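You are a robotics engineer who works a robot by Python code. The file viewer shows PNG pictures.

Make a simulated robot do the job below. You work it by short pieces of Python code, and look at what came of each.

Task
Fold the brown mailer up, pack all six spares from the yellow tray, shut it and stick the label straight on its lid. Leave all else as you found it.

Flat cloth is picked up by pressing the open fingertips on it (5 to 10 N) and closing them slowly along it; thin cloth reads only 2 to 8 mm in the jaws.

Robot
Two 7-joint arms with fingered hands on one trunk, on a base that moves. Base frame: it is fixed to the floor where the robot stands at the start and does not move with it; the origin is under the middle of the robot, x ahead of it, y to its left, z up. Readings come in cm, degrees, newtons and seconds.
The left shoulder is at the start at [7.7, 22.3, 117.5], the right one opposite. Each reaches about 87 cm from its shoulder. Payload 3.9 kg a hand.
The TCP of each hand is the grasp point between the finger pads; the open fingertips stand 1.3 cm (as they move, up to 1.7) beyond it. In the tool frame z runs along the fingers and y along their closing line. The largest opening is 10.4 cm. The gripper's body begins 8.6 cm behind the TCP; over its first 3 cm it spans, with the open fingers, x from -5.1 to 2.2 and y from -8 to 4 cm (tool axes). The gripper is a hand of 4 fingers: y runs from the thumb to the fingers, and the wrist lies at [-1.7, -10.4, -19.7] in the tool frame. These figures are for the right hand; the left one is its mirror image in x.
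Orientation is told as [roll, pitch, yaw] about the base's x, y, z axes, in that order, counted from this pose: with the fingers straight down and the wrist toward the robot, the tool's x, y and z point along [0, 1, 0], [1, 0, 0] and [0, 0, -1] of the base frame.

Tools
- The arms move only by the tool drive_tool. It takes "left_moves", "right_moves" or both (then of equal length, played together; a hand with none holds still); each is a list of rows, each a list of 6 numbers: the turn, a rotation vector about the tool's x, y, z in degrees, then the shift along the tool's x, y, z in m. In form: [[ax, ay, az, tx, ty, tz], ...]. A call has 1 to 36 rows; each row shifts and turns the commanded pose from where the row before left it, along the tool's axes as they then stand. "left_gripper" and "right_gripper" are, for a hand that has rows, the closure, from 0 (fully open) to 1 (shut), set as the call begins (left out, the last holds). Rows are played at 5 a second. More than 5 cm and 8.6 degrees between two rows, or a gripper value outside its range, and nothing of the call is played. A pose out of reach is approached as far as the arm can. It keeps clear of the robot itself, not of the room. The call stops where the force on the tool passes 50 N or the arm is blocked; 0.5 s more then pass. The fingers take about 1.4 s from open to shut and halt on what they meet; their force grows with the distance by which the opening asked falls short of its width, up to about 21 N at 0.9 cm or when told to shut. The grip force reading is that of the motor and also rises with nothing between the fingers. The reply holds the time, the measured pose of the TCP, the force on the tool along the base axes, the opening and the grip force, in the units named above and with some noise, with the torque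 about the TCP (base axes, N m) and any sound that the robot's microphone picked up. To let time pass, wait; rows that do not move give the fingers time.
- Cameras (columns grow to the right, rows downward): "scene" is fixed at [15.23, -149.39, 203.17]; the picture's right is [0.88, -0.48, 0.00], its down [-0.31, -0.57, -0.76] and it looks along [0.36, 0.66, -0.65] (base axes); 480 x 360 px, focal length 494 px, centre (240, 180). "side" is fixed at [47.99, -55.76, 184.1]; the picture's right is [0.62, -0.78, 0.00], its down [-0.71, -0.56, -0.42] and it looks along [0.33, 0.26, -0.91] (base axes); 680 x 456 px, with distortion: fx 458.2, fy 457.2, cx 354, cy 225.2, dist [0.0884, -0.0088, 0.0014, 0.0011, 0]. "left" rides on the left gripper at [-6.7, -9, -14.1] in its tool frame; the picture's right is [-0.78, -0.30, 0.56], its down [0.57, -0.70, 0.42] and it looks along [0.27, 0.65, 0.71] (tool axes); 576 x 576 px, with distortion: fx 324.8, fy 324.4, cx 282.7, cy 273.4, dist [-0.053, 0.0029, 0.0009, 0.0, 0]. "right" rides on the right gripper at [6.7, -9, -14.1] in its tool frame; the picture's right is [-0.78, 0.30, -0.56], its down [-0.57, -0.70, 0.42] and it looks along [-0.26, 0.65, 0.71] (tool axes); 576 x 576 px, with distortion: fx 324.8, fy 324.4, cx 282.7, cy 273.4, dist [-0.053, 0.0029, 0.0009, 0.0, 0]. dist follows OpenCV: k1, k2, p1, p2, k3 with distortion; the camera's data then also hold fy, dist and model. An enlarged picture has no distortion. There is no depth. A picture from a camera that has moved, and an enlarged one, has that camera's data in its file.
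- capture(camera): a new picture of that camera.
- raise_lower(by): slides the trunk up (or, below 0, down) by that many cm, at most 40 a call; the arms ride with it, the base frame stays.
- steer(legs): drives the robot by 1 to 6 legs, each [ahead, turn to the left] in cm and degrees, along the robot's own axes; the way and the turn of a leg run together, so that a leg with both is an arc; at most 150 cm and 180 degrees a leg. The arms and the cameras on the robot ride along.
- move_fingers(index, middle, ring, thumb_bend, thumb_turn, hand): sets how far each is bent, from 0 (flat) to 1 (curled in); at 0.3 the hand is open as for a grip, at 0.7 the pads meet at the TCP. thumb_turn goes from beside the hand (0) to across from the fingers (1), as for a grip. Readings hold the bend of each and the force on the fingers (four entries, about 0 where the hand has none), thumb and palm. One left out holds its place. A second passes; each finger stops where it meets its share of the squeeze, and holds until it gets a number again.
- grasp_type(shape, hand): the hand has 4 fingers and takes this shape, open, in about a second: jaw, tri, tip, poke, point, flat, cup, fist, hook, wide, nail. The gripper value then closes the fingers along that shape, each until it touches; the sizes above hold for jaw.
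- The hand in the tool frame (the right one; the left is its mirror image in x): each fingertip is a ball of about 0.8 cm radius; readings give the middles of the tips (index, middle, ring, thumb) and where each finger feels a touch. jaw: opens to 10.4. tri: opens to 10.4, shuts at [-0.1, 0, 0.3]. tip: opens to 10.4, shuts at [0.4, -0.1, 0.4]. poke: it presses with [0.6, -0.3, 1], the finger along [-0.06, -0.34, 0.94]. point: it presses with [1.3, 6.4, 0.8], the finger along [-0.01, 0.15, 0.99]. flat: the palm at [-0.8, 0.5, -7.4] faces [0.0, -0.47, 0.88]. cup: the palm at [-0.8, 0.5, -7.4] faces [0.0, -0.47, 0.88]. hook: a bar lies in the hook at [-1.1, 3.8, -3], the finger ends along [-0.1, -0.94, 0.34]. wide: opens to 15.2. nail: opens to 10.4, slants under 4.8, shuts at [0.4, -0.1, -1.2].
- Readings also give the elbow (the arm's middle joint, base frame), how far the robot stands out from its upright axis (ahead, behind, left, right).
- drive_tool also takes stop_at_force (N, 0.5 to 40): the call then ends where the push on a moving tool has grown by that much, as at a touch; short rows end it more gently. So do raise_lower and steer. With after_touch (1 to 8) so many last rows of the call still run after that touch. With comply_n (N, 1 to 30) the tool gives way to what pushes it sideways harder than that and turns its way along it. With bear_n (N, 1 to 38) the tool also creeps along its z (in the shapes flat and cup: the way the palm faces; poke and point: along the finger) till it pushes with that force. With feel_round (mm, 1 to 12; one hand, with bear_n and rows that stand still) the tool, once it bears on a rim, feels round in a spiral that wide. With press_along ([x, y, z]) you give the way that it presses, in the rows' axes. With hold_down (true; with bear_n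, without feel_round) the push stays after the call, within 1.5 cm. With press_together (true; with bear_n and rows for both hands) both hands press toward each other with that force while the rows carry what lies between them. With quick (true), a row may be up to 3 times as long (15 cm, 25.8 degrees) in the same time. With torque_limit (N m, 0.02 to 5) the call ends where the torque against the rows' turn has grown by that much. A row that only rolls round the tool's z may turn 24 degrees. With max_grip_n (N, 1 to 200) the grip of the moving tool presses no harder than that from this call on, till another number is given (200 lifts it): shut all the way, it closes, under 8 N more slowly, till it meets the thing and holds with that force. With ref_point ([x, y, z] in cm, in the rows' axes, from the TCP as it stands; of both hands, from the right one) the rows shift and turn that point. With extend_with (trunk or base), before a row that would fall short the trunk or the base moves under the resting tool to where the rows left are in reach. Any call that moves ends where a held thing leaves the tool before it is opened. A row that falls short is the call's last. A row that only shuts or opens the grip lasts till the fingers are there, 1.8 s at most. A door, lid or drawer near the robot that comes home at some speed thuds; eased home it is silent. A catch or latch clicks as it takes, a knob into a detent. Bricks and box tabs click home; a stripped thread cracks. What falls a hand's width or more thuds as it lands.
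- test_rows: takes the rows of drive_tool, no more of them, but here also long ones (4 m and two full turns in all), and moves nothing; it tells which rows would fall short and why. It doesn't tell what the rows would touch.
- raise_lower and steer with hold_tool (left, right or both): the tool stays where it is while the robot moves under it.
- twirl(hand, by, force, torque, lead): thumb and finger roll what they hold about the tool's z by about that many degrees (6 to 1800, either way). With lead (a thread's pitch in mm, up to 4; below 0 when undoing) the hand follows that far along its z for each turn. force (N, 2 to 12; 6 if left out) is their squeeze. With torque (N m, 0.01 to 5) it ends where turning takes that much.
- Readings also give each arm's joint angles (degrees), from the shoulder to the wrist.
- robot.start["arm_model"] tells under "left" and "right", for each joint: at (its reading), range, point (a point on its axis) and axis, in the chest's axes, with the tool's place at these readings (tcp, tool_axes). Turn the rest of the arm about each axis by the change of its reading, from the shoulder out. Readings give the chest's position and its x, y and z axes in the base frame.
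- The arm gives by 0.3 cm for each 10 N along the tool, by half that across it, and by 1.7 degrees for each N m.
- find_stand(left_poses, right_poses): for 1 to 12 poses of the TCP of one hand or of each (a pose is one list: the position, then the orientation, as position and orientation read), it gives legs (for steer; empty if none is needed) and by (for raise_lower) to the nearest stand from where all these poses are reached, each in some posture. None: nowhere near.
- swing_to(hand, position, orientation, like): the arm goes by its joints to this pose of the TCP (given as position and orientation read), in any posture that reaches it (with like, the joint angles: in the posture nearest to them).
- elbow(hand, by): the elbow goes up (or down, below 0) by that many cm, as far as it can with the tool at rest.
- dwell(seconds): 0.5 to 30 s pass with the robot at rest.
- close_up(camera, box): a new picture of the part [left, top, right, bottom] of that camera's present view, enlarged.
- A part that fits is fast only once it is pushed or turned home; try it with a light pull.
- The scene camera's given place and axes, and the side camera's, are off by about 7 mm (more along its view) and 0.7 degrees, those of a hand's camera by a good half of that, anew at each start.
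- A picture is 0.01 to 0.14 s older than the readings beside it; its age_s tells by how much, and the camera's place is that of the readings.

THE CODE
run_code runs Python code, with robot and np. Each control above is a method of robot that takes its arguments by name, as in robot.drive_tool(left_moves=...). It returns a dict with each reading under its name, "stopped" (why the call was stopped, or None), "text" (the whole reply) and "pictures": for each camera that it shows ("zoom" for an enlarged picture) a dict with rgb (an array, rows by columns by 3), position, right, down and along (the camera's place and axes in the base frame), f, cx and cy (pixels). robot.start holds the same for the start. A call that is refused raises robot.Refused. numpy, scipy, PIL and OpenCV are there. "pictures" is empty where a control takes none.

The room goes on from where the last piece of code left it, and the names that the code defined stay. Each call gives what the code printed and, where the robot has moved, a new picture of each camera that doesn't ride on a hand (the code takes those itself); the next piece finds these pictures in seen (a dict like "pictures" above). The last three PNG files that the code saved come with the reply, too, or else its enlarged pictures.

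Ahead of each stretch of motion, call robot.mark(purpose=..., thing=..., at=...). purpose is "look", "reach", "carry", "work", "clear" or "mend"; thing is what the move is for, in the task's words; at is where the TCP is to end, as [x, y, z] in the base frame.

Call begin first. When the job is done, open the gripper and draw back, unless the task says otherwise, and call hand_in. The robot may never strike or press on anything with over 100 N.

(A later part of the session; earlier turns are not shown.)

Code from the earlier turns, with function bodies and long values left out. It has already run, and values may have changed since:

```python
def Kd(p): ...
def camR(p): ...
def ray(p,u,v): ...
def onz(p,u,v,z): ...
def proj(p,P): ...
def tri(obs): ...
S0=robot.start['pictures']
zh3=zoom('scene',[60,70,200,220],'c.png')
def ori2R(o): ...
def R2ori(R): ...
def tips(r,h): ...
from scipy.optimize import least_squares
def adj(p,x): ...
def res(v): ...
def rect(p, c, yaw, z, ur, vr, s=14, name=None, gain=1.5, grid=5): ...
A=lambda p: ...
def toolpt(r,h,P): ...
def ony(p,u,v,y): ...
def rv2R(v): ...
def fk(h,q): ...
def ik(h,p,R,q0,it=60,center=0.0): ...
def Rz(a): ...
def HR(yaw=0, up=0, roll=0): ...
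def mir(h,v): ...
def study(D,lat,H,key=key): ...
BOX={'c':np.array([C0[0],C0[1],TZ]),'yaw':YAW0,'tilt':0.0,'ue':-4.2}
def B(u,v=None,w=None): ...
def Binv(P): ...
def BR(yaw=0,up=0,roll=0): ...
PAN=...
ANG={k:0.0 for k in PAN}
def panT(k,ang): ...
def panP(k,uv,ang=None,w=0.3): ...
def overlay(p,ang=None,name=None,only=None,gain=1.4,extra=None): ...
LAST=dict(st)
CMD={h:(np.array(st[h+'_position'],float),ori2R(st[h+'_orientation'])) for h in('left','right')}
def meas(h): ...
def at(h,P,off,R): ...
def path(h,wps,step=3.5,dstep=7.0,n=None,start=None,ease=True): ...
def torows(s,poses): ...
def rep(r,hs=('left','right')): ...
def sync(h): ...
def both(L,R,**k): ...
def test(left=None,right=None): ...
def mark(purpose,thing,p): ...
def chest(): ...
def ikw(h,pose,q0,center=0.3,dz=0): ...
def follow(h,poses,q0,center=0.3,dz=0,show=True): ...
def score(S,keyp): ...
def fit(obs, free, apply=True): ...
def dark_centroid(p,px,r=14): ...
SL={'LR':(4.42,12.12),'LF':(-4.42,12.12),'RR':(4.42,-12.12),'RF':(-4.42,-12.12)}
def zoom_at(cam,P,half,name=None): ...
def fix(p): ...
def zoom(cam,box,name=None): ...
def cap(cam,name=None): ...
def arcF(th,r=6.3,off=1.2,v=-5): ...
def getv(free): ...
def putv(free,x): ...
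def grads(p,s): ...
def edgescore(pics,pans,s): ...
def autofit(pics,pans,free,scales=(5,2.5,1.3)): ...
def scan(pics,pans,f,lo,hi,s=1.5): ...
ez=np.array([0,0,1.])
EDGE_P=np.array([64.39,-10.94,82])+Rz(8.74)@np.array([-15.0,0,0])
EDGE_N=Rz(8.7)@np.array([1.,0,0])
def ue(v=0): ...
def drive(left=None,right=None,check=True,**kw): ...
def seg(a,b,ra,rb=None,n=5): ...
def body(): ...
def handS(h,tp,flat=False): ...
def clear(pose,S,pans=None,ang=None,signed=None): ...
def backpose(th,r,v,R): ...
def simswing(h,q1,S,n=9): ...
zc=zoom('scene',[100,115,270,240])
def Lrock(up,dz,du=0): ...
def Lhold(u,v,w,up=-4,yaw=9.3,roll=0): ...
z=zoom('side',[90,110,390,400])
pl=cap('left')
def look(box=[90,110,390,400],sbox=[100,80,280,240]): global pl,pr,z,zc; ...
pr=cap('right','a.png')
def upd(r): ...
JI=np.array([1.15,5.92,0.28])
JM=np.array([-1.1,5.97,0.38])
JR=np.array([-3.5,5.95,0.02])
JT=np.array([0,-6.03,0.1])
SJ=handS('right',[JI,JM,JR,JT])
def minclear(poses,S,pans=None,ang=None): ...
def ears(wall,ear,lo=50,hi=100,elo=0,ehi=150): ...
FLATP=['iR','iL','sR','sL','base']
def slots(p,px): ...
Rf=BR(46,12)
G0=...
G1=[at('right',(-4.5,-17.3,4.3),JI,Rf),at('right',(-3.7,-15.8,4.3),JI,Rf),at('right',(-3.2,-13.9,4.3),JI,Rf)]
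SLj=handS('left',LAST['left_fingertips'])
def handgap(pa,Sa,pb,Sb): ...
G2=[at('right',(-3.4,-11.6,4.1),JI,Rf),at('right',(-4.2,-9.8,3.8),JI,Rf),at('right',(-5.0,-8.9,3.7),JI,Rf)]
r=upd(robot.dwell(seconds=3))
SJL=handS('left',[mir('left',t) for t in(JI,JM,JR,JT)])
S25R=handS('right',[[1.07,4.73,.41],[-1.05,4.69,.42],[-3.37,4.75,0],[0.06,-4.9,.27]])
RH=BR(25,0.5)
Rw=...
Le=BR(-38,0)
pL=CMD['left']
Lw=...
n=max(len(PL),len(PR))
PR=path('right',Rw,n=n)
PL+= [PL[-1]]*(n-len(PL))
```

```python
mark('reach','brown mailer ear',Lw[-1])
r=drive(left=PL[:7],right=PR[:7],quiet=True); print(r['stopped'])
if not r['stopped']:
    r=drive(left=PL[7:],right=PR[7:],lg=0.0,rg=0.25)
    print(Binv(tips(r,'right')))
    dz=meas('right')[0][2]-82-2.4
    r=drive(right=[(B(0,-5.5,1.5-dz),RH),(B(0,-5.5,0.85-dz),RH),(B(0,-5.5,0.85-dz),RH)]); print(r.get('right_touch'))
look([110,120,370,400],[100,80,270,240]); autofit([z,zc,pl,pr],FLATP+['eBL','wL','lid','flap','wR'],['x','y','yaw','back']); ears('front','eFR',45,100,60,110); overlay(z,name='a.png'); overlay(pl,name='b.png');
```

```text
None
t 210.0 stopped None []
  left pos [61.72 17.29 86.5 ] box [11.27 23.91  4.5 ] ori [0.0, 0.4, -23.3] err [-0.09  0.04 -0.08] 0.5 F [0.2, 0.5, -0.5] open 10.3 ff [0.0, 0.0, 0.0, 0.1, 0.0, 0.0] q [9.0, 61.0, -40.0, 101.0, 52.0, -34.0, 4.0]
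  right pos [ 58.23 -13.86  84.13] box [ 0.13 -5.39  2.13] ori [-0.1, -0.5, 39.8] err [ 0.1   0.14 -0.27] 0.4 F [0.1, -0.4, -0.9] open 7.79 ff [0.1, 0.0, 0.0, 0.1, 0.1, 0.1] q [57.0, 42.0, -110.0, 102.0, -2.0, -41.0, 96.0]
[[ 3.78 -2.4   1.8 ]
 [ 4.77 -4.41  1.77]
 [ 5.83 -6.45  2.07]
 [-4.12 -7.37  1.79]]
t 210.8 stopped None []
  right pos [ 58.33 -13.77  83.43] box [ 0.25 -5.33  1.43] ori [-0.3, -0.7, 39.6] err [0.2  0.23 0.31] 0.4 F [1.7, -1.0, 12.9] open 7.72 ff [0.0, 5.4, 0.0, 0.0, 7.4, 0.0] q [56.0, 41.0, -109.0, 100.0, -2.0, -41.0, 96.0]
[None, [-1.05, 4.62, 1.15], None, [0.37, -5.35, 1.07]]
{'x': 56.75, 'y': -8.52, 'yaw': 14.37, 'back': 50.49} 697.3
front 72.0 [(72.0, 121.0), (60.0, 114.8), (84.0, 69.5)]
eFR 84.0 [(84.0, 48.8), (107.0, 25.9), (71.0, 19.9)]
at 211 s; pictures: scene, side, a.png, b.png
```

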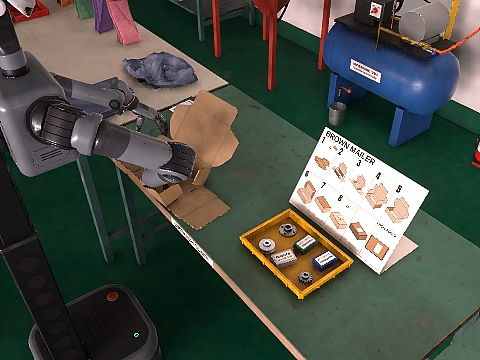

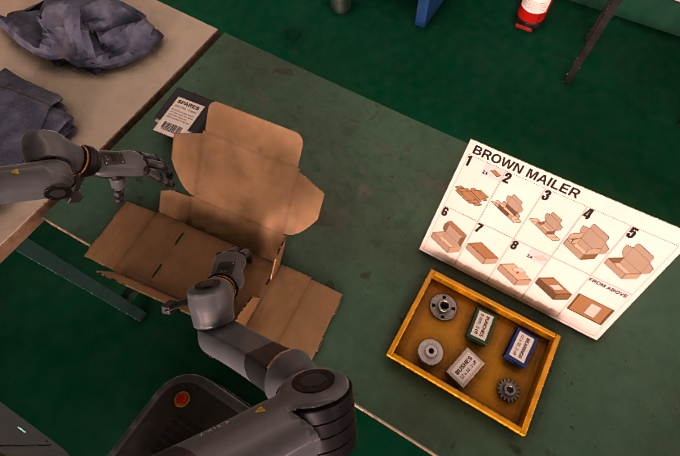

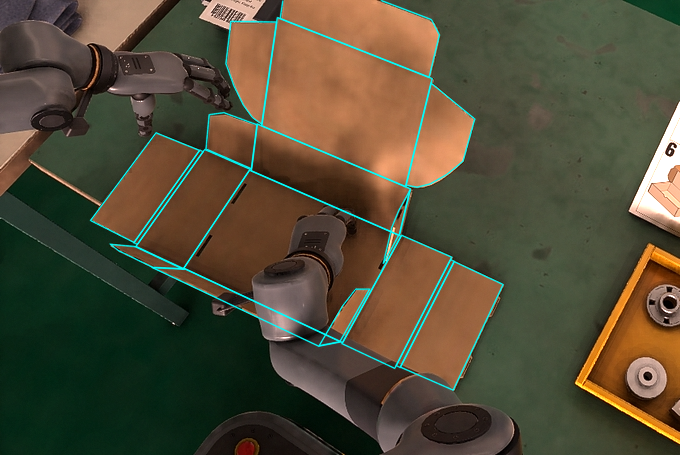

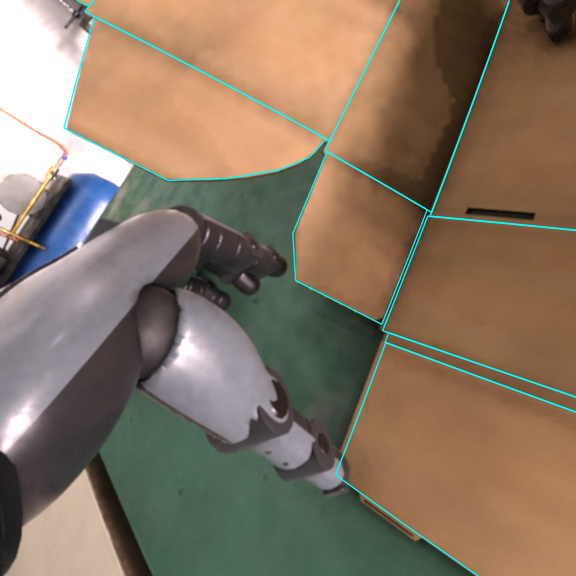

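```python
EL=[at('left',p,JI,Le) for p in[(12,18,4.3),(8.5,17.8,4.3),(5.6,17.1,4.3),(3.9,15.4,4.3),(3.7,13,4.3),(4.4,10.4,4.2),(5.6,8.9,4.1)]]
mark('work','brown mailer ear',EL[-1])
r=drive(left=path('left',EL,step=1.4),stop_at_force=None) if False else drive(left=path('left',EL[:5],step=1.4))
print(r.get('left_touch'),r['right_finger forces'])
if max(r['left_finger forces'])<3:
    r=drive(left=path('left',EL[5:],step=1.2)); print(r.get('left_touch'))
    r=upd(robot.dwell(seconds=3))
look([110,120,370,400],[100,80,270,240]); autofit([z,pl,pr],FLATP,['x','y','yaw'],scales=(2.5,1.3))
scan([z,zc,pl,pr],['back','lid','wL','flap','wR'],'back',35,100); scan([z,pl,pr],['eBL'],'eBL',70,160); overlay(z,name='a.png'); overlay(pl,name='b.png');
```

```text
t 214.3 stopped None []
  left pos [51.92  8.45 86.57] box [-0.47 17.64  4.57] ori [-0.1, 0.5, -23.2] err [-0.22  0.04 -0.01] 0.6 F [-0.1, 0.3, 0.6] open 10.31 ff [0.8, 0.0, 0.0, 0.0, 0.1, 0.1] q [-11.0, 56.0, -36.0, 119.0, 24.0, -38.0, 19.0]
[[-1.67, 6.46, 0.66], None, None, None] [0.6, 4.2, 0.0, 0.1, 7.3, 0.0]
t 215.8 stopped None []
  left pos [54.84  4.88 86.39] box [ 1.48 13.46  4.39] ori [0.0, 0.3, -23.3] err [-0.16 -0.03  0.01] 0.4 F [-0.4, -0.5, -0.2] open 10.17 ff [0.6, 0.0, 0.0, 0.0, 0.1, 0.0] q [-5.0, 49.0, -39.0, 116.0, 21.0, -43.0, 20.0]
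[[-1.78, 6.81, 0.66], None, None, None]
{'x': 57.07, 'y': -8.57, 'yaw': 14.28} 263.7
back 54.0 [(54.0, 287.1), (77.0, 136.4), (36.0, 128.7)]
eBL 131.0 [(131.0, 46.6), (116.0, 39.3), (110.0, 37.0)]
at 219 s; pictures: scene, side, a.png, b.png
```

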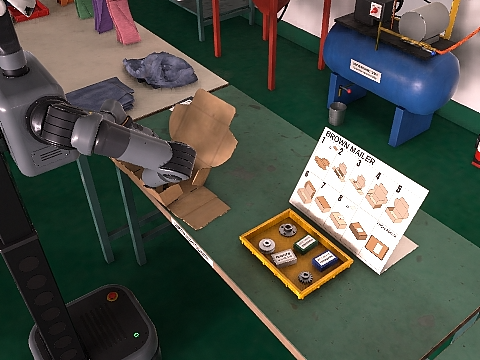

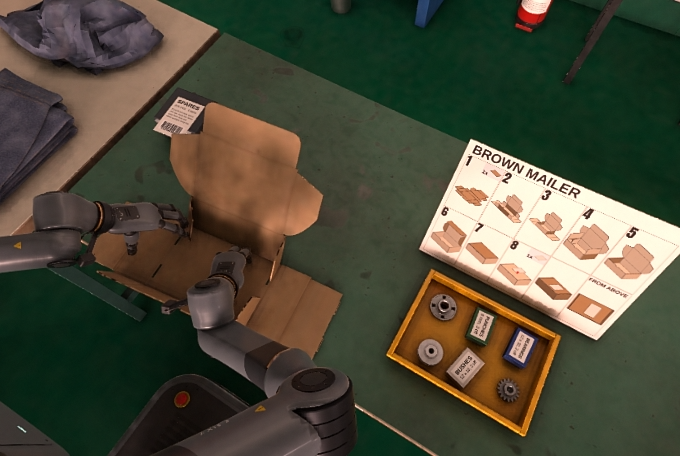

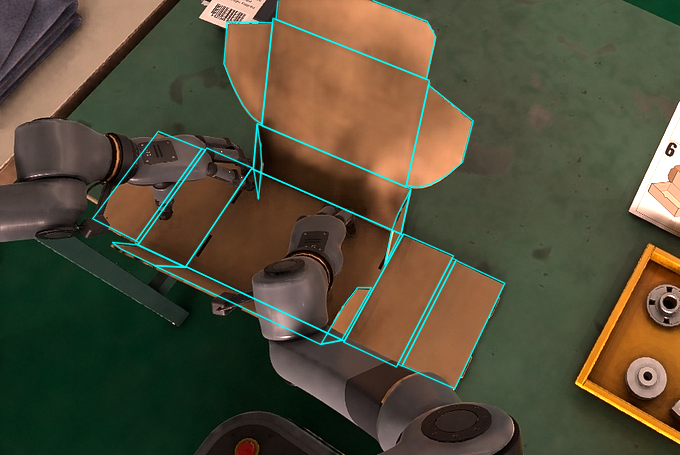

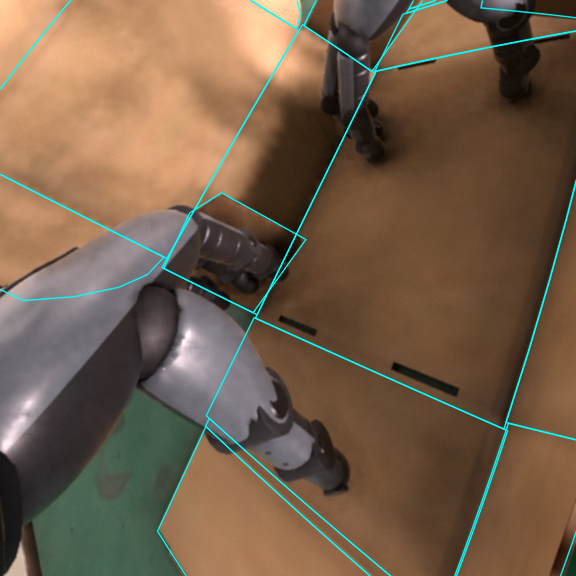

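```python
autofit([z,zc],FLATP+['wL','lid','flap','wR'],['x','y','yaw','back'],scales=(2.5,1.3))
r=drive(left=[at('left',(6.2,8.5,4.1),JI,Le),at('left',(6.7,8.3,4.1),JI,Le)]+[at('left',(6.7,8.3,4.1),JI,Le)]*8,quiet=True)
pl=cap('left'); scan([pl],['back','lid','wL'],'back',35,70); scan([pl],['eBL'],'eBL',110,165); print(r['left_finger forces'])
Lf=BR(-46,12); ANG['eBL']=82
H0=[at('left',(4.3,12.5,4.6),JI,Le),at('left',(2,17.3,7),JI,Le),at('left',(-6,19,12.5),JI,BR(-42,5)),at('left',(-14.5,19,10.5),JI,BR(-45,10)),at('left',(-14.3,18.7,4.3),JI,Lf)]
H1=[at('left',p,JI,Lf) for p in[(-10.5,18.7,4.2),(-7.2,18.5,4.2),(-4.6,17.3,4.2),(-3.6,15.8,4.2),(-3.1,13.9,4.2)]]
PL=path('left',H0,step=3); print(minclear(PL,SJL))
mark('reach','brown mailer ear',H0[-1])
r=drive(left=PL)
mark('work','brown mailer ear',at('left',(-5,8.9,3.7),JI,Lf))
r=drive(left=path('left',H1,step=1.2),stop_at_force=5); print(r.get('left_touch'))
look([110,150,370,400],[100,80,270,240]); autofit([z,zc],FLATP+['wL','lid','flap','wR'],['x','y','yaw','back'],scales=(2.5,1.3))
scan([z,zc,pl,pr],['front'],'front',60,100); scan([z,pl,pr],['eFL'],'eFL',50,120); scan([z,pl,pr],['eBL'],'eBL',60,110); overlay(z,name='a.png'); overlay(pl,name='b.png');
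```

```text
{'x': 56.74, 'y': -8.71, 'yaw': 14.48, 'back': 52.72} 489.6
back 46.0 [(46.0, 26.4), (62.0, 24.0), (65.0, 23.6)]
eBL 142.0 [(142.0, 12.2), (144.0, 11.9), (157.0, 10.8)]
[0.5, 0.0, 0.0, 0.1, 0.0, 0.1]
[('eBL', -0.97, 45, 3.2), ('eBL', -0.88, 35, 3.6), ('eBL', 0.41, 29, 4.5), ('eBL', 2.67, 30, 5.9), ('eBL', 4.54, 30, 7.7), ('eFL', 6.78, 60, 9.5), ('eFL', 6.69, 30, 10.7), ('eFL', 5.04, 30, 10.5), ('eFL', 3.89, 30, 9.6), ('eFL', 3.77, 40, 8.3), ('eFL', 2.65, 40, 6.4), ('eFL', 0.89, 50, 3.2), ('eFL', 0.86, 50, 1.1)]
t 224.4 stopped None []
  left pos [33.57  9.66 85.45] box [-17.84  23.58   3.45] ori [0.1, -11.6, -31.5] err [-0.26 -0.2   0.11] 0.4 F [-0.7, 0.3, -0.1] open 10.17 ff [0.1, 0.0, 0.1, 0.0, 0.1, 0.1] q [-52.0, 63.0, -24.0, 125.0, 15.0, 0.0, 5.0]
t 230.3 stopped None []
  left pos [45.72  7.91 85.15] box [-6.51 18.84  3.15] ori [0.1, -11.6, -31.5] err [-0.16 -0.11 -0.09] 0.4 F [0.3, 1.2, -0.9] open 10.09 ff [0.9, 0.0, 0.1, 0.0, 0.0, 0.0] q [-26.0, 61.0, -34.0, 120.0, 20.0, -13.0, 11.0]
[[-1.69, 6.52, 0.77], None, None, None]
{'x': 56.74, 'y': -8.63, 'yaw': 14.49, 'back': 46.79} 470.1
front 88.0 [(88.0, 99.4), (90.0, 92.7), (99.0, 41.4)]
eFL 86.0 [(86.0, 27.5), (96.0, 21.5), (90.0, 21.2)]
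eBL 83.0 [(83.0, 33.5), (80.0, 31.4), (88.0, 27.6)]
at 230 s; pictures: scene, side, a.png, b.png
```

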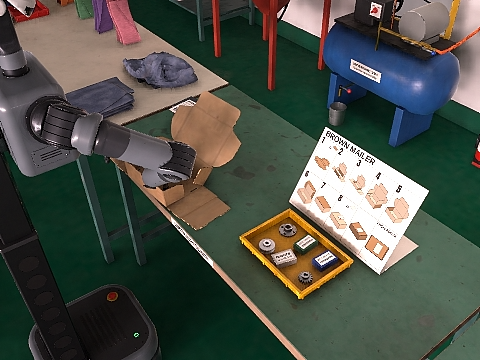

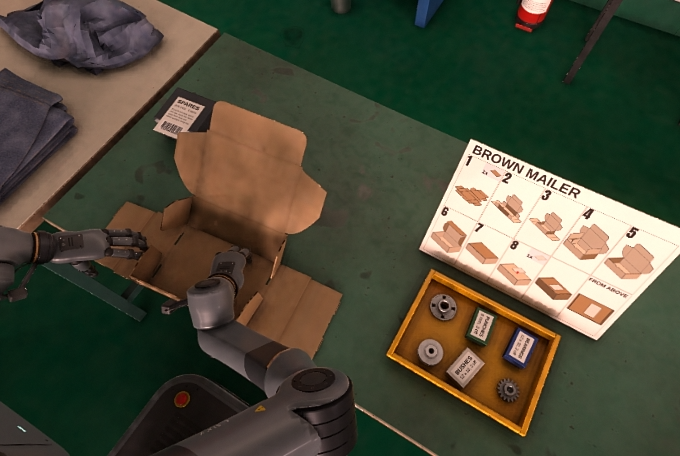

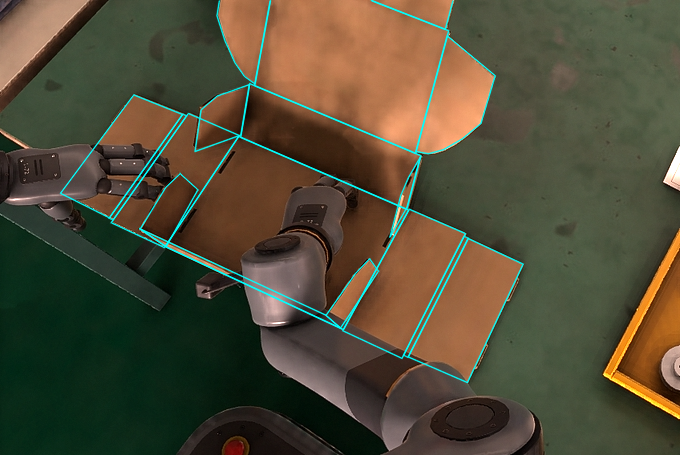

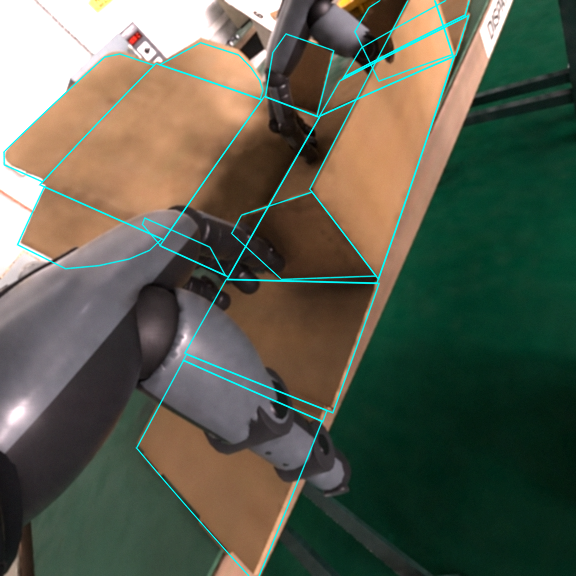

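```python
H2=[at('left',p,JI,Lf) for p in[(-3.3,11.6,4.1),(-4.1,9.7,3.8),(-4.9,8.7,3.7)]]
PL=path('left',H2,step=1.1); r=drive(left=PL+[PL[-1]]*10); print(r.get('left_touch'))
pl=cap('left'); pr=cap('right'); z=zoom('side',[110,150,370,400]); scan([z,pl,pr],['front'],'front',60,100); scan([z,pl,pr],['eFL'],'eFL',110,165)
ANG['eFL']=84
H3=[at('left',(-3.8,12,3.7),JI,Lf),at('left',(-5,16.3,4),JI,Lf),at('left',(-11.5,16,5),JI,Lf),at('left',(-13.3,13,5.3),JR,Lf),at('left',(-12.6,10.8,5.4),JR,Lf)]
PL=path('left',H3,step=2.6); print(minclear(PL,SJL))
mark('reach','brown mailer front wall',H3[-1])
r=drive(left=PL)
H4=[at('left',(-9.9,10.8,5.5),JR,Lf)]
mark('work','brown mailer front wall',H4[-1])
r=drive(left=path('left',H4,step=0.6),stop_at_force=2.5); print(r.get('left_touch'))
pl=cap('left'); pr=cap('right'); z=zoom('side',[110,150,370,400]); scan([z,pl,pr],['front','eFR'],'front',60,100); scan([z,pl,pr],['eFL'],'eFL',60,110); overlay(z,name='a.png'); overlay(pl,name='b.png');
```

```text
t 233.8 stopped None []
  left pos [45.35  2.61 84.63] box [-8.21 13.73  2.63] ori [0.1, -11.7, -31.5] err [-0.08  0.01 -0.11] 0.3 F [0.6, 0.0, 1.0] open 10.1 ff [0.8, 0.0, 0.0, 0.1, 0.1, 0.0] q [-28.0, 50.0, -36.0, 121.0, 12.0, -19.0, 10.0]
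[[-1.79, 4.97, 0.6], None, None, None]
front 78.0 [(78.0, 69.6), (85.0, 40.6), (92.0, 33.2)]
eFL 143.0 [(143.0, 42.0), (117.0, 25.7), (150.0, 25.6)]
[('eFL', -0.94, 49, 0.5), ('eFL', -1.01, 27, 0.5), ('eFL', 1.13, 30, 0.7), ('eFL', 2.48, 30, 0.9), ('eFL', 2.82, 30, 1.4), ('eFL', 2.93, 30, 1.8), ('front', 3.24, 30, 1.9), ('front', 3.18, 40, 1.9), ('front', 2.69, 50, 1.9), ('front', 2.51, 48, 1.9), ('front', 1.87, 48, 2.0)]
t 236.4 stopped None []
  left pos [34.97 -1.45 86.21] box [-19.28  12.4    4.21] ori [0.2, -11.5, -31.5] err [-0.07 -0.18  0.03] 0.5 F [-0.2, -0.2, 0.4] open 10.38 ff [0.0, 0.0, 0.0, 0.1, 0.1, 0.1] q [-50.0, 44.0, -34.0, 130.0, 0.0, -16.0, 2.0]
t 238.2 stopped None []
  left pos [37.46 -0.72 86.2 ] box [-16.68  12.48   4.2 ] ori [0.1, -11.6, -31.5] err [-0.2  -0.13 -0.08] 0.4 F [-0.9, 0.1, -0.2] open 10.38 ff [0.1, 0.0, 0.7, 0.0, 0.1, 0.0] q [-45.0, 45.0, -34.0, 129.0, 3.0, -18.0, 4.0]
[None, None, [4.15, 6.63, -1.65], None]
front 83.0 [(83.0, 110.8), (85.0, 103.6), (73.0, 53.5)]
eFL 104.0 [(104.0, 19.4), (79.0, 19.1), (102.0, 19.1)]
at 238 s; pictures: scene, side, a.png, b.png
```

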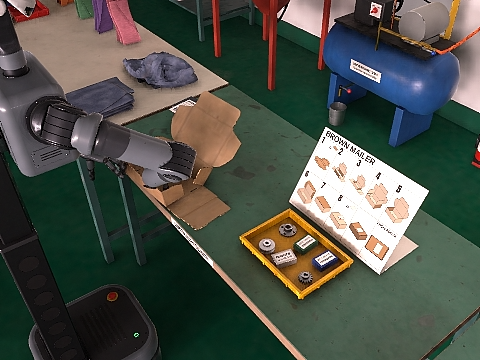

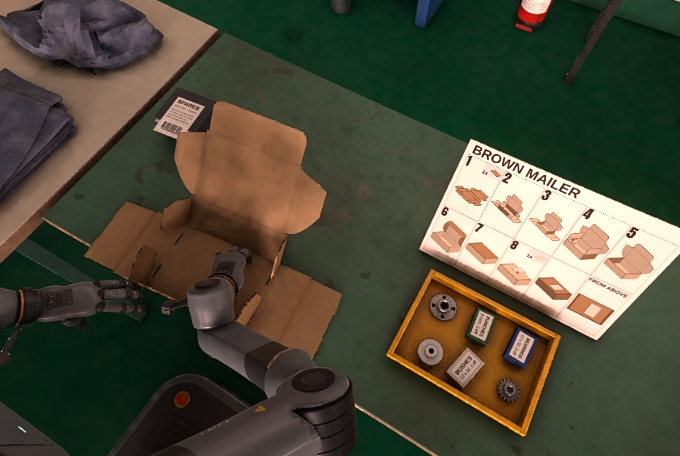

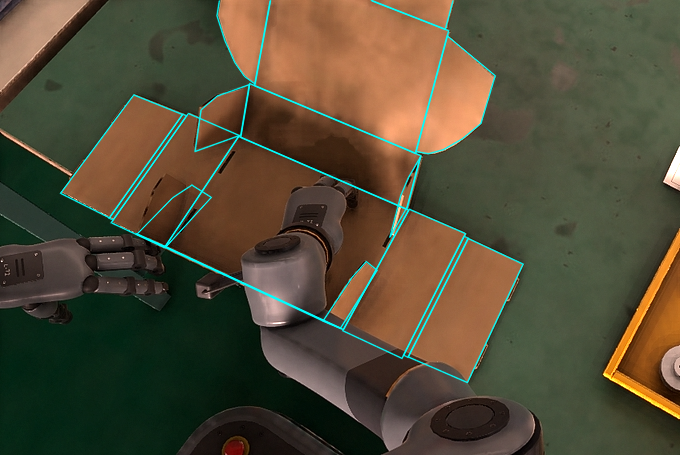

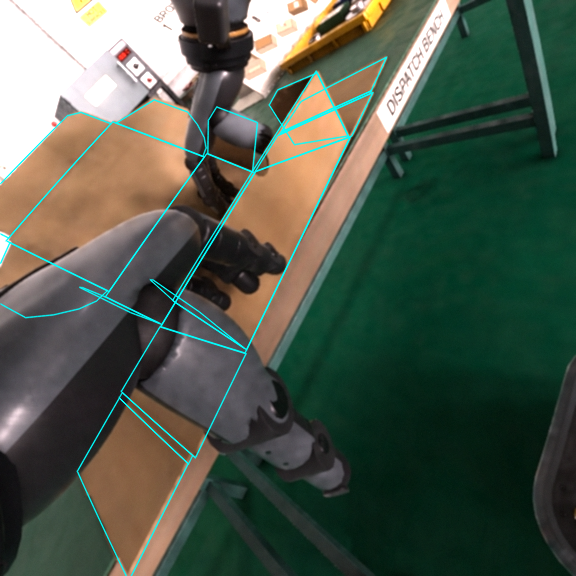

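```python
r=drive(left=[at('left',(-9.4,10.8,5.5),JR,Lf),at('left',(-9.0,10.8,5.5),JR,Lf),at('left',(-9.0,10.8,5.5),JR,Lf)]); print(r.get('left_touch'))
pl=cap('left'); pr=cap('right'); z=zoom('side',[110,150,370,400]); scan([z,pl,pr],['front','eFR'],'front',70,100)
ANG.update(front=81,eFL=80); print('ue',ue(25),ue(30),ue(36))
def sidepose(h,al,b1,b2,rc,u,R,S,ref=JM):
    n='L' if h=='left' else 'R'; s=1 if h=='left' else -1
    a=dict(ANG); a['s'+n]=al; a['p'+n]=b1; a['i'+n]=b2
    for off in np.arange(7,0,-0.05):
        pose=at(h,panP('i'+n,[(u,s*(21.3+rc))],a,w=0.15-off)[0],ref,R)
        c=clear(pose,S[21:51],['i'+n],a,signed=-1)['i'+n]
        if c[0]<=0: return pose,(c[1]+21,round(float(off),2))
def tableclear(pose,S):
    Q=pose[0]+S[:,:3]@pose[1].T; a=(Q-EDGE_P)@EDGE_N; w=Q[:,2]-82
    d=np.where((a>0)&(w<0),np.maximum(-a,w),np.hypot(np.clip(-a,0,None),np.clip(w,0,None)))-S[:,3]; return round(float(d.min()),1),int(d.argmin())
plan=[(0,0,0,5.2,-9.5,BR(-72,32)),(12,0,0,5.0,-9.5,BR(-74,32)),(25,0,0,4.8,-8.0,BR(-76,32)),(40,0,0,4.6,-5,BR(-78,32)),(55,0,0,4.6,-2.2,BR(-80,31)),(70,0,0,4.6,0,BR(-82,30)),(85,0,0,4.8,1,BR(-82,30)),(90,10,10,5,1,BR(-82,28)),(90,22,22,5.2,1,BR(-82,25))]
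PS=[]
for a in plan:
    pose,c=sidepose('left',*a,SJL); PS.append(pose); print(a[:5],c,'ring',Binv(pose[0]+pose[1]@mir('left',JR)),'thumb',Binv(pose[0]+pose[1]@JT),'table',tableclear(pose,SJL))
A0=[at('left',(-12,13,5),JR,BR(-48,14)),at('left',(-13.5,21,2),JR,BR(-60,24)),at('left',(-11.5,26,-3.0),JR,BR(-70,32)),(PS[0][0]-ez*0.6,PS[0][1])]
PA=path('left',A0,step=3); print(minclear(PA,SJL),[tableclear(p,SJL) for p in PA]); test(left=PA+path('left',PS,start=PA[-1]));
```

```text
t 239.1 stopped None []
  left pos [38.48 -0.47 86.18] box [-15.63  12.47   4.18] ori [0.0, -11.6, -31.5] err [-0.05 -0.1  -0.1 ] 0.4 F [-1.6, 0.5, 0.0] open 10.38 ff [0.0, 0.1, 1.4, 0.1, 0.1, 0.1] q [-43.0, 45.0, -34.0, 129.0, 4.0, -19.0, 4.0]
[None, None, [4.12, 6.72, -0.09], None]
front 92.0 [(92.0, 111.7), (80.0, 57.9)]
ue -5.290802086925393 -4.784235143836802 -4.176354812130492
(0, 0, 0, 5.2, -9.5) (45, 4.45) ring [-7.28 27.44 -4.01] thumb [-13.74  35.98 -10.42] table (1.4, 50)
(12, 0, 0, 5.0, -9.5) (47, 3.2) ring [-7.25 27.56  0.15] thumb [-13.4   36.32  -6.27] table (1.4, 50)
(25, 0, 0, 4.8, -8.0) (35, 2.85) ring [-5.72 26.89  3.54] thumb [-11.57  35.86  -2.88] table (2.7, 50)
(40, 0, 0, 4.6, -5) (37, 2.15) ring [-2.7  24.99  7.32] thumb [-8.22 34.16  0.9 ] table (3.1, 60)
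(55, 0, 0, 4.6, -2.2) (37, 1.35) ring [ 0.13 22.12 10.55] thumb [-5.09 31.58  4.31] table (3.5, 60)
(70, 0, 0, 4.6, 0) (30, 1.2) ring [ 2.35 19.01 12.54] thumb [-2.56 28.76  6.48] table (5.6, 60)
(85, 0, 0, 4.8, 1) (30, 1.2) ring [ 3.35 15.74 13.83] thumb [-1.56 25.49  7.77] table (6.9, 60)
(90, 10, 10, 5, 1) (30, 1.15) ring [ 3.35 12.63 14.34] thumb [-1.58 22.58  8.65] table (7.8, 60)
(90, 22, 22, 5.2, 1) (30, 1.1) ring [ 3.35 10.26 13.78] thumb [-1.62 20.5   8.65] table (7.8, 60)
[('front', 0.09, 50, 1.8), ('front', 1.96, 50, 1.1), ('front', 3.65, 50, -0.0), ('sL', 5.04, 50, -1.4), ('sL', 4.66, 50, -2.9), ('sL', 4.12, 50, -4.6), ('iL', 3.83, 50, -6.8), ('iL', 3.55, 49, -9.0), ('iL', 2.91, 47, -10.6), ('iL', 1.0, 45, -11.5), ('iL', 0.46, 45, -11.9)] [(5.7, 50), (6.6, 50), (7.1, 50), (7.4, 50), (7.3, 50), (7.0, 50), (6.5, 50), (5.9, 50), (5.1, 50), (2.9, 50), (1.4, 50)]
every row is in reach
left fingertips at the last pose, as now bent (base frame): [[53.1, 0.2, 95.4], [55.3, 1.0, 95.3], [57.4, 2.1, 95.6], [50.0, 10.7, 90.6]]
at 239 s; pictures: scene, side, 424_zoom.png
```

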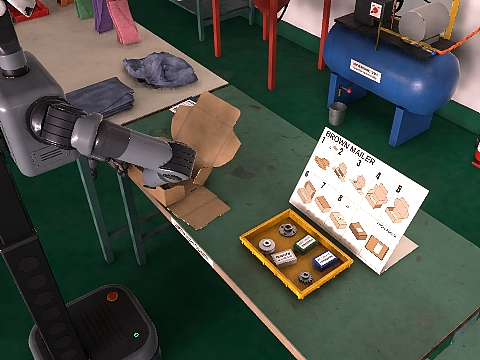

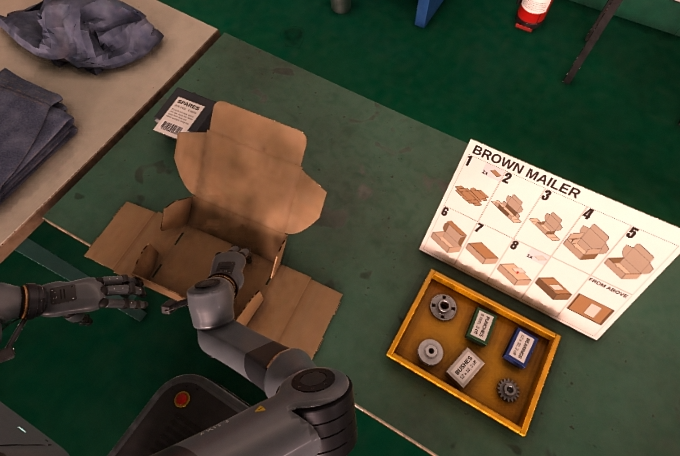

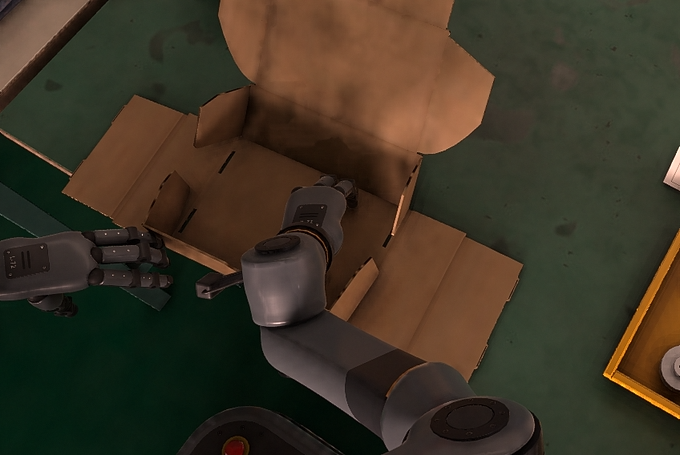

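```python
sc0=fix(dict(S0['scene'],name='scene')); sd0=fix(dict(S0['side'],name='side')); zh3a=fix(zh3); pl0=fix(dict(S0['left'],name='left'))
print('far corner',tri([(sc0,224,84),(sd0,218,30)]))
for zz in(82,84,86): print(zz,'near corner',onz(zh3a,91,181,zz),'edge',onz(zh3a,475,34,zz),'front-left',onz(zh3a,0,75,zz),'side view edge',onz(sd0,218,30,zz),onz(sd0,0,243,zz))
print('jeans',onz(zh3a,250,62,86),onz(zh3a,100,145,85))
print('wrist',[ (p[0]+p[1]@[1.7,-10.4,-19.7]).round(0).tolist() for p in PS[:4]])
zz_=zoom('side',[0,0,260,300],'a.png')
```

```text
far corner (array([109.62,  43.57,  84.07]), [1.12, 1.12])
82 near corner [29.69 32.26 82.  ] edge [111.51  45.42  82.  ] front-left [22.3 76.9 82. ] side view edge [112.19  45.77  82.  ] [32.81 34.36 82.  ]
84 near corner [29.45 29.25 84.  ] edge [109.93  42.2   84.  ] front-left [22.19 73.16 84.  ] side view edge [110.94  43.79  84.  ] [33.12 32.61 84.  ]
86 near corner [29.22 26.24 86.  ] edge [108.34  38.97  86.  ] front-left [22.07 69.42 86.  ] side view edge [109.68  41.81  86.  ] [33.42 30.86 86.  ]
jeans [65.48 50.58 86.  ] [33.29 37.87 85.  ]
wrist [[28.0, 36.0, 86.0], [29.0, 36.0, 90.0], [31.0, 36.0, 94.0], [35.0, 36.0, 97.0]]
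at 239 s; pictures: a.png
```

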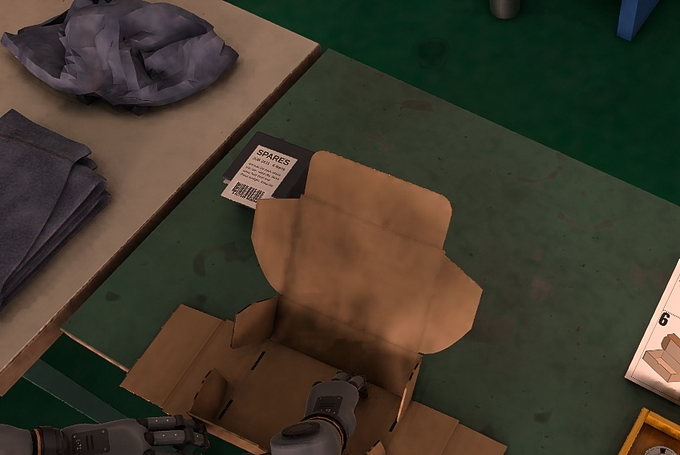

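```python
def beige(pose,S):
    Q=pose[0]+S[:,:3]@pose[1].T; L=(Q-[29.7,32.3,82])@Rz(9.2)
    d1=np.linalg.norm(np.c_[np.clip(-L[:,0],0,None),np.clip(-L[:,1],0,None),np.clip(L[:,2],0,None)],axis=1)
    d2=np.linalg.norm(np.c_[np.clip(2-L[:,0],0,None),np.clip(4-L[:,1],0,None),np.clip(L[:,2]-5,0,None)],axis=1)
    return round(float((np.minimum(d1,d2)-S[:,3]).min()),1)
plan=[(0,0,0,3.6,-8.0,BR(-35,30)),(12,0,0,3.8,-7.6,BR(-38,30)),(25,0,0,4.0,-6.2,BR(-48,30)),(40,0,0,4.3,-4,BR(-60,30)),(55,0,0,4.5,-1.8,BR(-70,30)),(70,0,0,4.6,0,BR(-78,30)),(85,0,0,4.8,1,BR(-82,29)),(90,10,10,5,1,BR(-82,28)),(90,22,22,5.2,1,BR(-82,25))]
PS=[]
for a in plan:
    pose,c=sidepose('left',*a,SJL); PS.append(pose); print(a[:5],c,'ring',Binv(pose[0]+pose[1]@mir('left',JR)),'thumb',Binv(pose[0]+pose[1]@JT),'table',tableclear(pose,SJL),'beige',beige(pose,SJL))
A0=[at('left',(-11.5,12.5,5.2),JR,BR(-45,14)),at('left',(-13,20,1.5),JR,BR(-40,23)),at('left',(-10.5,25,-3.0),JR,BR(-35,30)),(PS[0][0]-ez*0.5,PS[0][1])]
PA=path('left',A0,step=3); print(minclear(PA,SJL),[tableclear(p,SJL) for p in PA],[beige(p,SJL) for p in PA]); test(left=PA+path('left',PS,start=PA[-1]));
```

```text
(0, 0, 0, 3.6, -8.0) (45, 4.5) ring [-6.79 26.98 -4.05] thumb [-17.26  30.04 -10.11] table (0.8, 50) beige 8.4
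(12, 0, 0, 3.8, -7.6) (45, 4.0) ring [-6.28 27.7  -0.88] thumb [-16.58  31.31  -6.94] table (0.4, 50) beige 7.8
(25, 0, 0, 4.0, -6.2) (35, 4.0) ring [-4.55 27.63  2.17] thumb [-14.06  32.96  -3.89] table (1.3, 40) beige 6.6
(40, 0, 0, 4.3, -4) (25, 2.8) ring [-2.02 25.85  6.63] thumb [-10.22  33.05   0.57] table (4.9, 60) beige 6.3
(55, 0, 0, 4.5, -1.8) (30, 1.55) ring [ 0.39 22.61 10.36] thumb [-6.44 31.13  4.3 ] table (3.8, 60) beige 9.9
(70, 0, 0, 4.6, 0) (30, 1.35) ring [ 2.31 19.32 12.49] thumb [-3.27 28.7   6.43] table (5.6, 60) beige 12.5
(85, 0, 0, 4.8, 1) (30, 1.2) ring [ 3.35 15.74 13.84] thumb [-1.57 25.59  7.96] table (7.1, 60) beige 15.4
(90, 10, 10, 5, 1) (30, 1.15) ring [ 3.35 12.63 14.34] thumb [-1.58 22.58  8.65] table (7.8, 60) beige 17.9
(90, 22, 22, 5.2, 1) (30, 1.1) ring [ 3.35 10.26 13.78] thumb [-1.62 20.5   8.65] table (7.8, 60) beige 20.2
[('front', 0.19, 50, 1.8), ('front', 2.03, 50, 0.8), ('eFL', 4.36, 50, -1.0), ('sL', 4.03, 50, -3.2), ('sL', 3.2, 50, -5.4), ('iL', 3.04, 50, -7.9), ('iL', 2.72, 48, -10.0), ('iL', 1.4, 45, -11.1), ('iL', 0.36, 45, -11.5)] [(5.8, 50), (6.6, 50), (6.8, 50), (6.6, 50), (6.1, 50), (5.3, 50), (4.3, 50), (2.3, 50), (0.8, 50)] [26.3, 24.9, 22.4, 19.5, 17.0, 14.5, 12.4, 9.8, 8.3]
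every row is in reach
left fingertips at the last pose, as now bent (base frame): [[53.0, 0.2, 95.4], [55.2, 1.0, 95.3], [57.3, 2.1, 95.6], [50.0, 10.7, 90.6]]
at 239 s; pictures: scene, side
```

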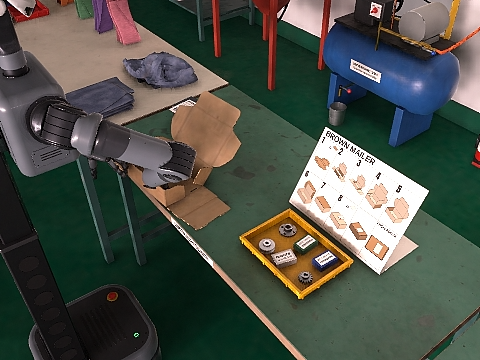

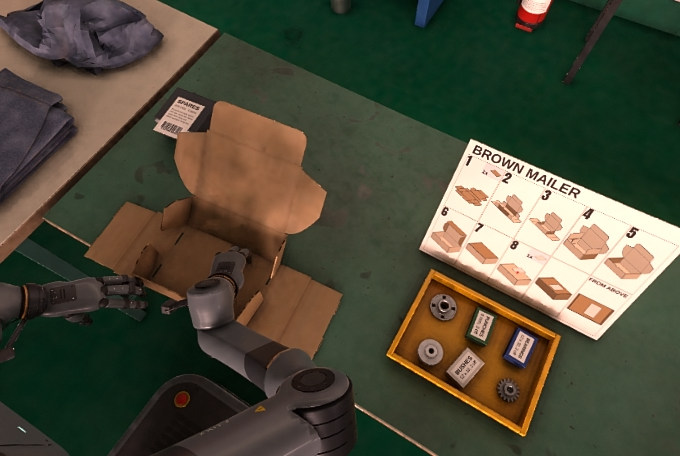

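```python
def sidepose(h,al,b1,b2,rc,u,R,S,ref=JR):
    n='L' if h=='left' else 'R'; s=1 if h=='left' else -1
    a=dict(ANG); a['s'+n]=al; a['p'+n]=b1; a['i'+n]=b2
    for off in np.arange(6,0,-0.05):
        pose=at(h,panP('i'+n,[(u,s*(21.3+rc))],a,w=0.15-off)[0],ref,R)
        c=clear(pose,S[21:51],['i'+n],a)['i'+n]
        if c[0]<=0: return pose,(c[1]+21,round(float(off),2))
plan=[(0,0,0,4.0,-6.8,BR(-35,40)),(12,0,0,4.2,-6.5,BR(-38,39)),(25,0,0,4.3,-4.8,BR(-48,36)),(40,0,0,4.5,-2.2,BR(-60,33)),(55,0,0,4.6,0.4,BR(-70,31)),(70,0,0,4.7,2.3,BR(-78,30)),(85,0,0,4.8,3.3,BR(-82,29)),(90,10,10,5,3.3,BR(-82,28)),(90,22,22,5.2,3.3,BR(-82,25))]
PS=[]
for a in plan:
    pose,c=sidepose('left',*a,SJL); PS.append(pose); print(a[:5],c,'ring',Binv(pose[0]+pose[1]@mir('left',JR)),'thumb',Binv(pose[0]+pose[1]@JT),'table',tableclear(pose,SJL),'beige',beige(pose,SJL))
A0=[at('left',(-11.5,12.5,5.2),JR,BR(-45,15)),at('left',(-13,19,1.5),JR,BR(-40,28)),at('left',(-10.5,24,-2.6),JR,BR(-35,39)),(PS[0][0]-ez*0.5,PS[0][1])]
PA=path('left',A0,step=3); print(minclear(PA,SJL),[tableclear(p,SJL) for p in PA],[beige(p,SJL) for p in PA])
assert min(beige(p,SJL) for p in PA+PS)>4 and min(tableclear(p,SJL)[0] for p in PA+PS)>0.3
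mark('reach','brown mailer side wall',PA[-1])
r=drive(left=PA)
mark('work','brown mailer side wall',PS[-1])
r=drive(left=path('left',PS[:4],step=1.3,dstep=4)); print(r.get('left_touch'),r['right_finger forces'])
look([80,150,350,400],[90,80,260,240]); scan([z,zc,pl,pr],['sL','iL'],'sL',10,60); scan([z,pr],['front','eFR'],'front',60,100); overlay(z,name='a.png'); overlay(pl,name='b.png');
```

```text
(0, 0, 0, 4.0, -6.8) (47, 3.1) ring [-6.8  25.3  -2.95] thumb [-16.28  27.67 -10.71] table (0.7, 50) beige 9.4
(12, 0, 0, 4.2, -6.5) (45, 3.25) ring [-6.5  25.93 -0.36] thumb [-15.95  28.87  -7.97] table (0.4, 50) beige 8.2
(25, 0, 0, 4.3, -4.8) (35, 4.1) ring [-4.8  26.19  1.9 ] thumb [-13.85  31.01  -5.21] table (1.0, 50) beige 5.4
(40, 0, 0, 4.5, -2.2) (35, 3.35) ring [-2.2  24.98  6.04] thumb [-10.23  31.9   -0.55] table (4.8, 60) beige 5.0
(55, 0, 0, 4.6, 0.4) (30, 2.25) ring [ 0.4  22.24  9.74] thumb [-6.39 30.65  3.5 ] table (3.0, 60) beige 9.0
(70, 0, 0, 4.7, 2.3) (30, 1.9) ring [ 2.3  19.18 12.1 ] thumb [-3.27 28.56  6.04] table (5.2, 60) beige 12.2
(85, 0, 0, 4.8, 3.3) (30, 1.7) ring [ 3.3  15.71 13.49] thumb [-1.62 25.56  7.61] table (6.8, 60) beige 15.1
(90, 10, 10, 5, 3.3) (30, 1.75) ring [ 3.3  12.67 14.24] thumb [-1.63 22.62  8.54] table (7.7, 60) beige 17.8
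(90, 22, 22, 5.2, 3.3) (30, 1.7) ring [ 3.3  10.19 13.88] thumb [-1.67 20.43  8.75] table (7.9, 60) beige 20.3
[('front', 0.13, 50, 1.7), ('front', 1.87, 50, 0.5), ('front', 3.95, 50, -1.7), ('sL', 3.95, 50, -4.2), ('sL', 3.19, 50, -6.5), ('sL', 2.88, 50, -9.1), ('iL', 2.69, 49, -11.0), ('iL', 1.45, 47, -11.8), ('iL', 0.33, 45, -12.1)] [(5.8, 50), (6.5, 50), (6.6, 50), (6.5, 50), (6.0, 50), (5.3, 50), (4.3, 50), (2.2, 50), (0.7, 50)] [26.2, 24.6, 22.0, 19.3, 17.0, 14.7, 13.0, 10.8, 9.3]
t 241.3 stopped None []
  left pos [38.26 12.38 74.65] box [-12.63  24.97  -7.35] ori [-0.1, -39.5, -20.5] err [-0.06 -0.1  -0.09] 0.5 F [-0.4, -0.2, 0.4] open 10.38 ff [0.0, 0.0, 0.0, 0.0, 0.0, 0.1] q [-31.0, 39.0, -35.0, 76.0, 14.0, 46.0, 4.0]
t 244.0 stopped None []
  left pos [42.28 16.17 84.78] box [-7.79 27.63  2.78] ori [-0.2, -32.8, -45.2] err [-0.08  0.05 -0.04] 0.3 F [-0.9, 0.4, -0.6] open 10.38 ff [0.0, 1.3, 0.0, 0.1, 0.0, 0.1] q [-23.0, 68.0, -40.0, 91.0, 4.0, 44.0, 25.0]
[None, [1.29, 7.3, -4.12], None, None] [0.0, 2.9, 0.1, 0.0, 8.7, 0.1]
sL 37.0 [(37.0, 80.9), (34.0, 79.2), (28.0, 78.7)]
front 81.0 [(81.0, 39.0), (92.0, 37.9), (94.0, 37.8)]
at 244 s; pictures: scene, side, a.png, b.png
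```

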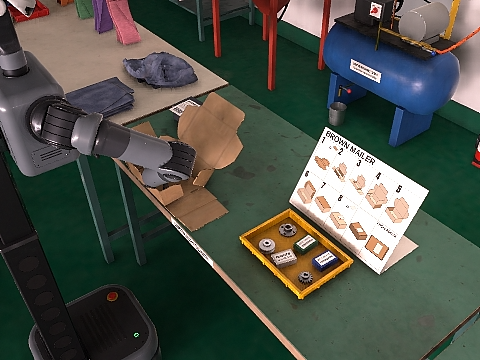

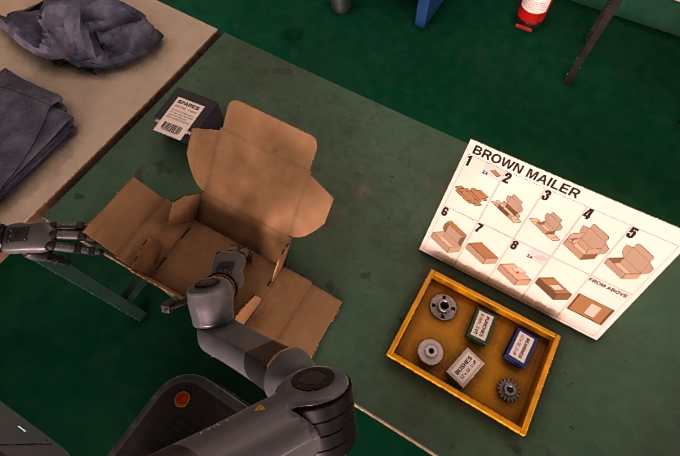

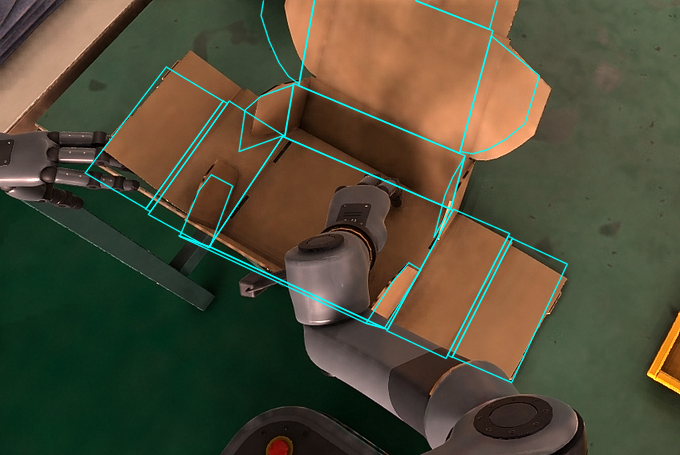

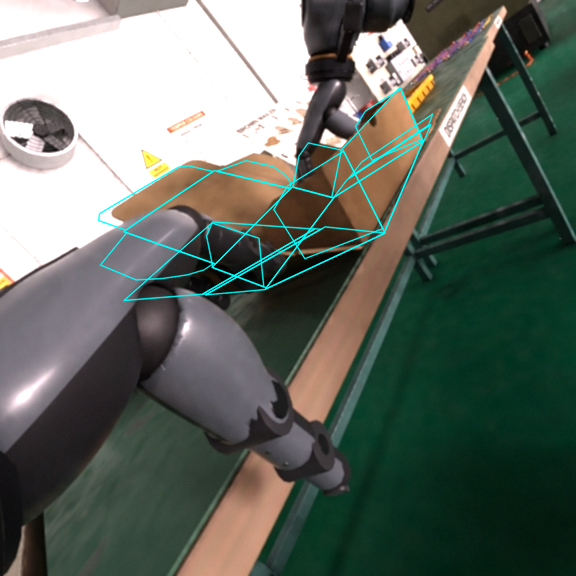

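```python
BOX['roll']=0.0
def panT(k,ang):
    par,h,ax,_=PAN[k]
    if par is None:
        R=rv2R(np.array([0,-1,0])*np.radians(BOX['tilt'])); p=np.array([BOX['ue'],0,0]); t=p-R@p
        ro=BOX.get('roll',0); R2=rv2R(np.array([1,0,0])*np.radians(ro)); p2=np.array([0,-12.7*np.sign(ro),0])
        return R2@R,R2@t+p2-R2@p2
    Rp,tp=panT(par,ang); R=rv2R(np.array(ax,float)*np.radians(ang[k])); p=np.array([h[0],h[1],0.3]); return Rp@R,Rp@(p-R@p)+tp
def getv(free): return [BOX['c'][0] if f=='x' else BOX['c'][1] if f=='y' else BOX[f] if f in('yaw','tilt','roll') else ANG[f] for f in free]
def putv(free,x):
    for f,a in zip(free,x):
        if f=='x': BOX['c']=np.array([a,BOX['c'][1],BOX['c'][2]])
        elif f=='y': BOX['c']=np.array([BOX['c'][0],a,BOX['c'][2]])
        elif f in('yaw','tilt','roll'): BOX[f]=float(a)
        else: ANG[f]=float(a)
def fit(obs,free):
    x0=np.array(getv(free))
    def rs(x):
        putv(free,x); return np.concatenate([proj(p,B(panP(k,uv)))[0]-px for p,k,uv,px in obs]+[(np.array(x)-x0)*0.003])
    s=least_squares(rs,x0+1e-3); putv(free,s.x); print({f:round(float(a),2) for f,a in zip(free,s.x)},'res',s.fun[:2*len(obs)].round(0))
fit([(z,'iR',(7.85,-29),(566,277)),(z,'base',SL['LR'],(281,152)),(z,'base',SL['LF'],(240,208)),(z,'iL',(7.85,29),(191,50)),(z,'iL',(-7.85,29),(102,151)),(z,'wR',(29.6,-18.6),(551,88))],['x','y','yaw','sL','back'])
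BOX['roll']=1
autofit([z,zc,pr],FLATP+['wL','lid','flap','wR','back'],['x','y','yaw','roll','sL','back'],scales=(2.5,1.3))
scan([z,pr],['front','eFR'],'front',60,100); scan([z,pr],['eFL'],'eFL',60,110);scan([z,pr],['eBL'],'eBL',60,110); overlay(z,name='a.png'); overlay(pr,name='b.png'); print(Binv(tips(LAST,'left')),Binv(tips(LAST,'right')),LAST['right_ft_force'])
```

```text
{'x': 57.59, 'y': -8.69, 'yaw': 9.85, 'sL': 46.95, 'back': 47.91} res [ 1.  0.  0.  1. -1.  0.  0. -1. -0. -0. -0. -0.]
{'x': 57.65, 'y': -8.61, 'yaw': 9.82, 'roll': -0.03, 'sL': 48.17, 'back': 46.89} 620.2
front 83.0 [(83.0, 65.8), (78.0, 65.3), (81.0, 59.5)]
eFL 79.0 [(79.0, 13.9), (107.0, 10.9), (74.0, 10.7)]
eBL 82.0 [(82.0, 30.2), (91.0, 19.3), (105.0, 18.5)]
[[ -8.96  22.16   5.76]
 [ -6.98  23.32   5.78]
 [ -5.07  24.98   6.09]
 [-13.78  31.12  -0.52]] [[ 3.27 -1.88  1.04]
 [ 4.45 -3.79  1.21]
 [ 5.63 -5.75  1.41]
 [-4.12 -7.39  1.19]] [1.0, 1.0, 12.7]
at 244 s; pictures: a.png, b.png
```

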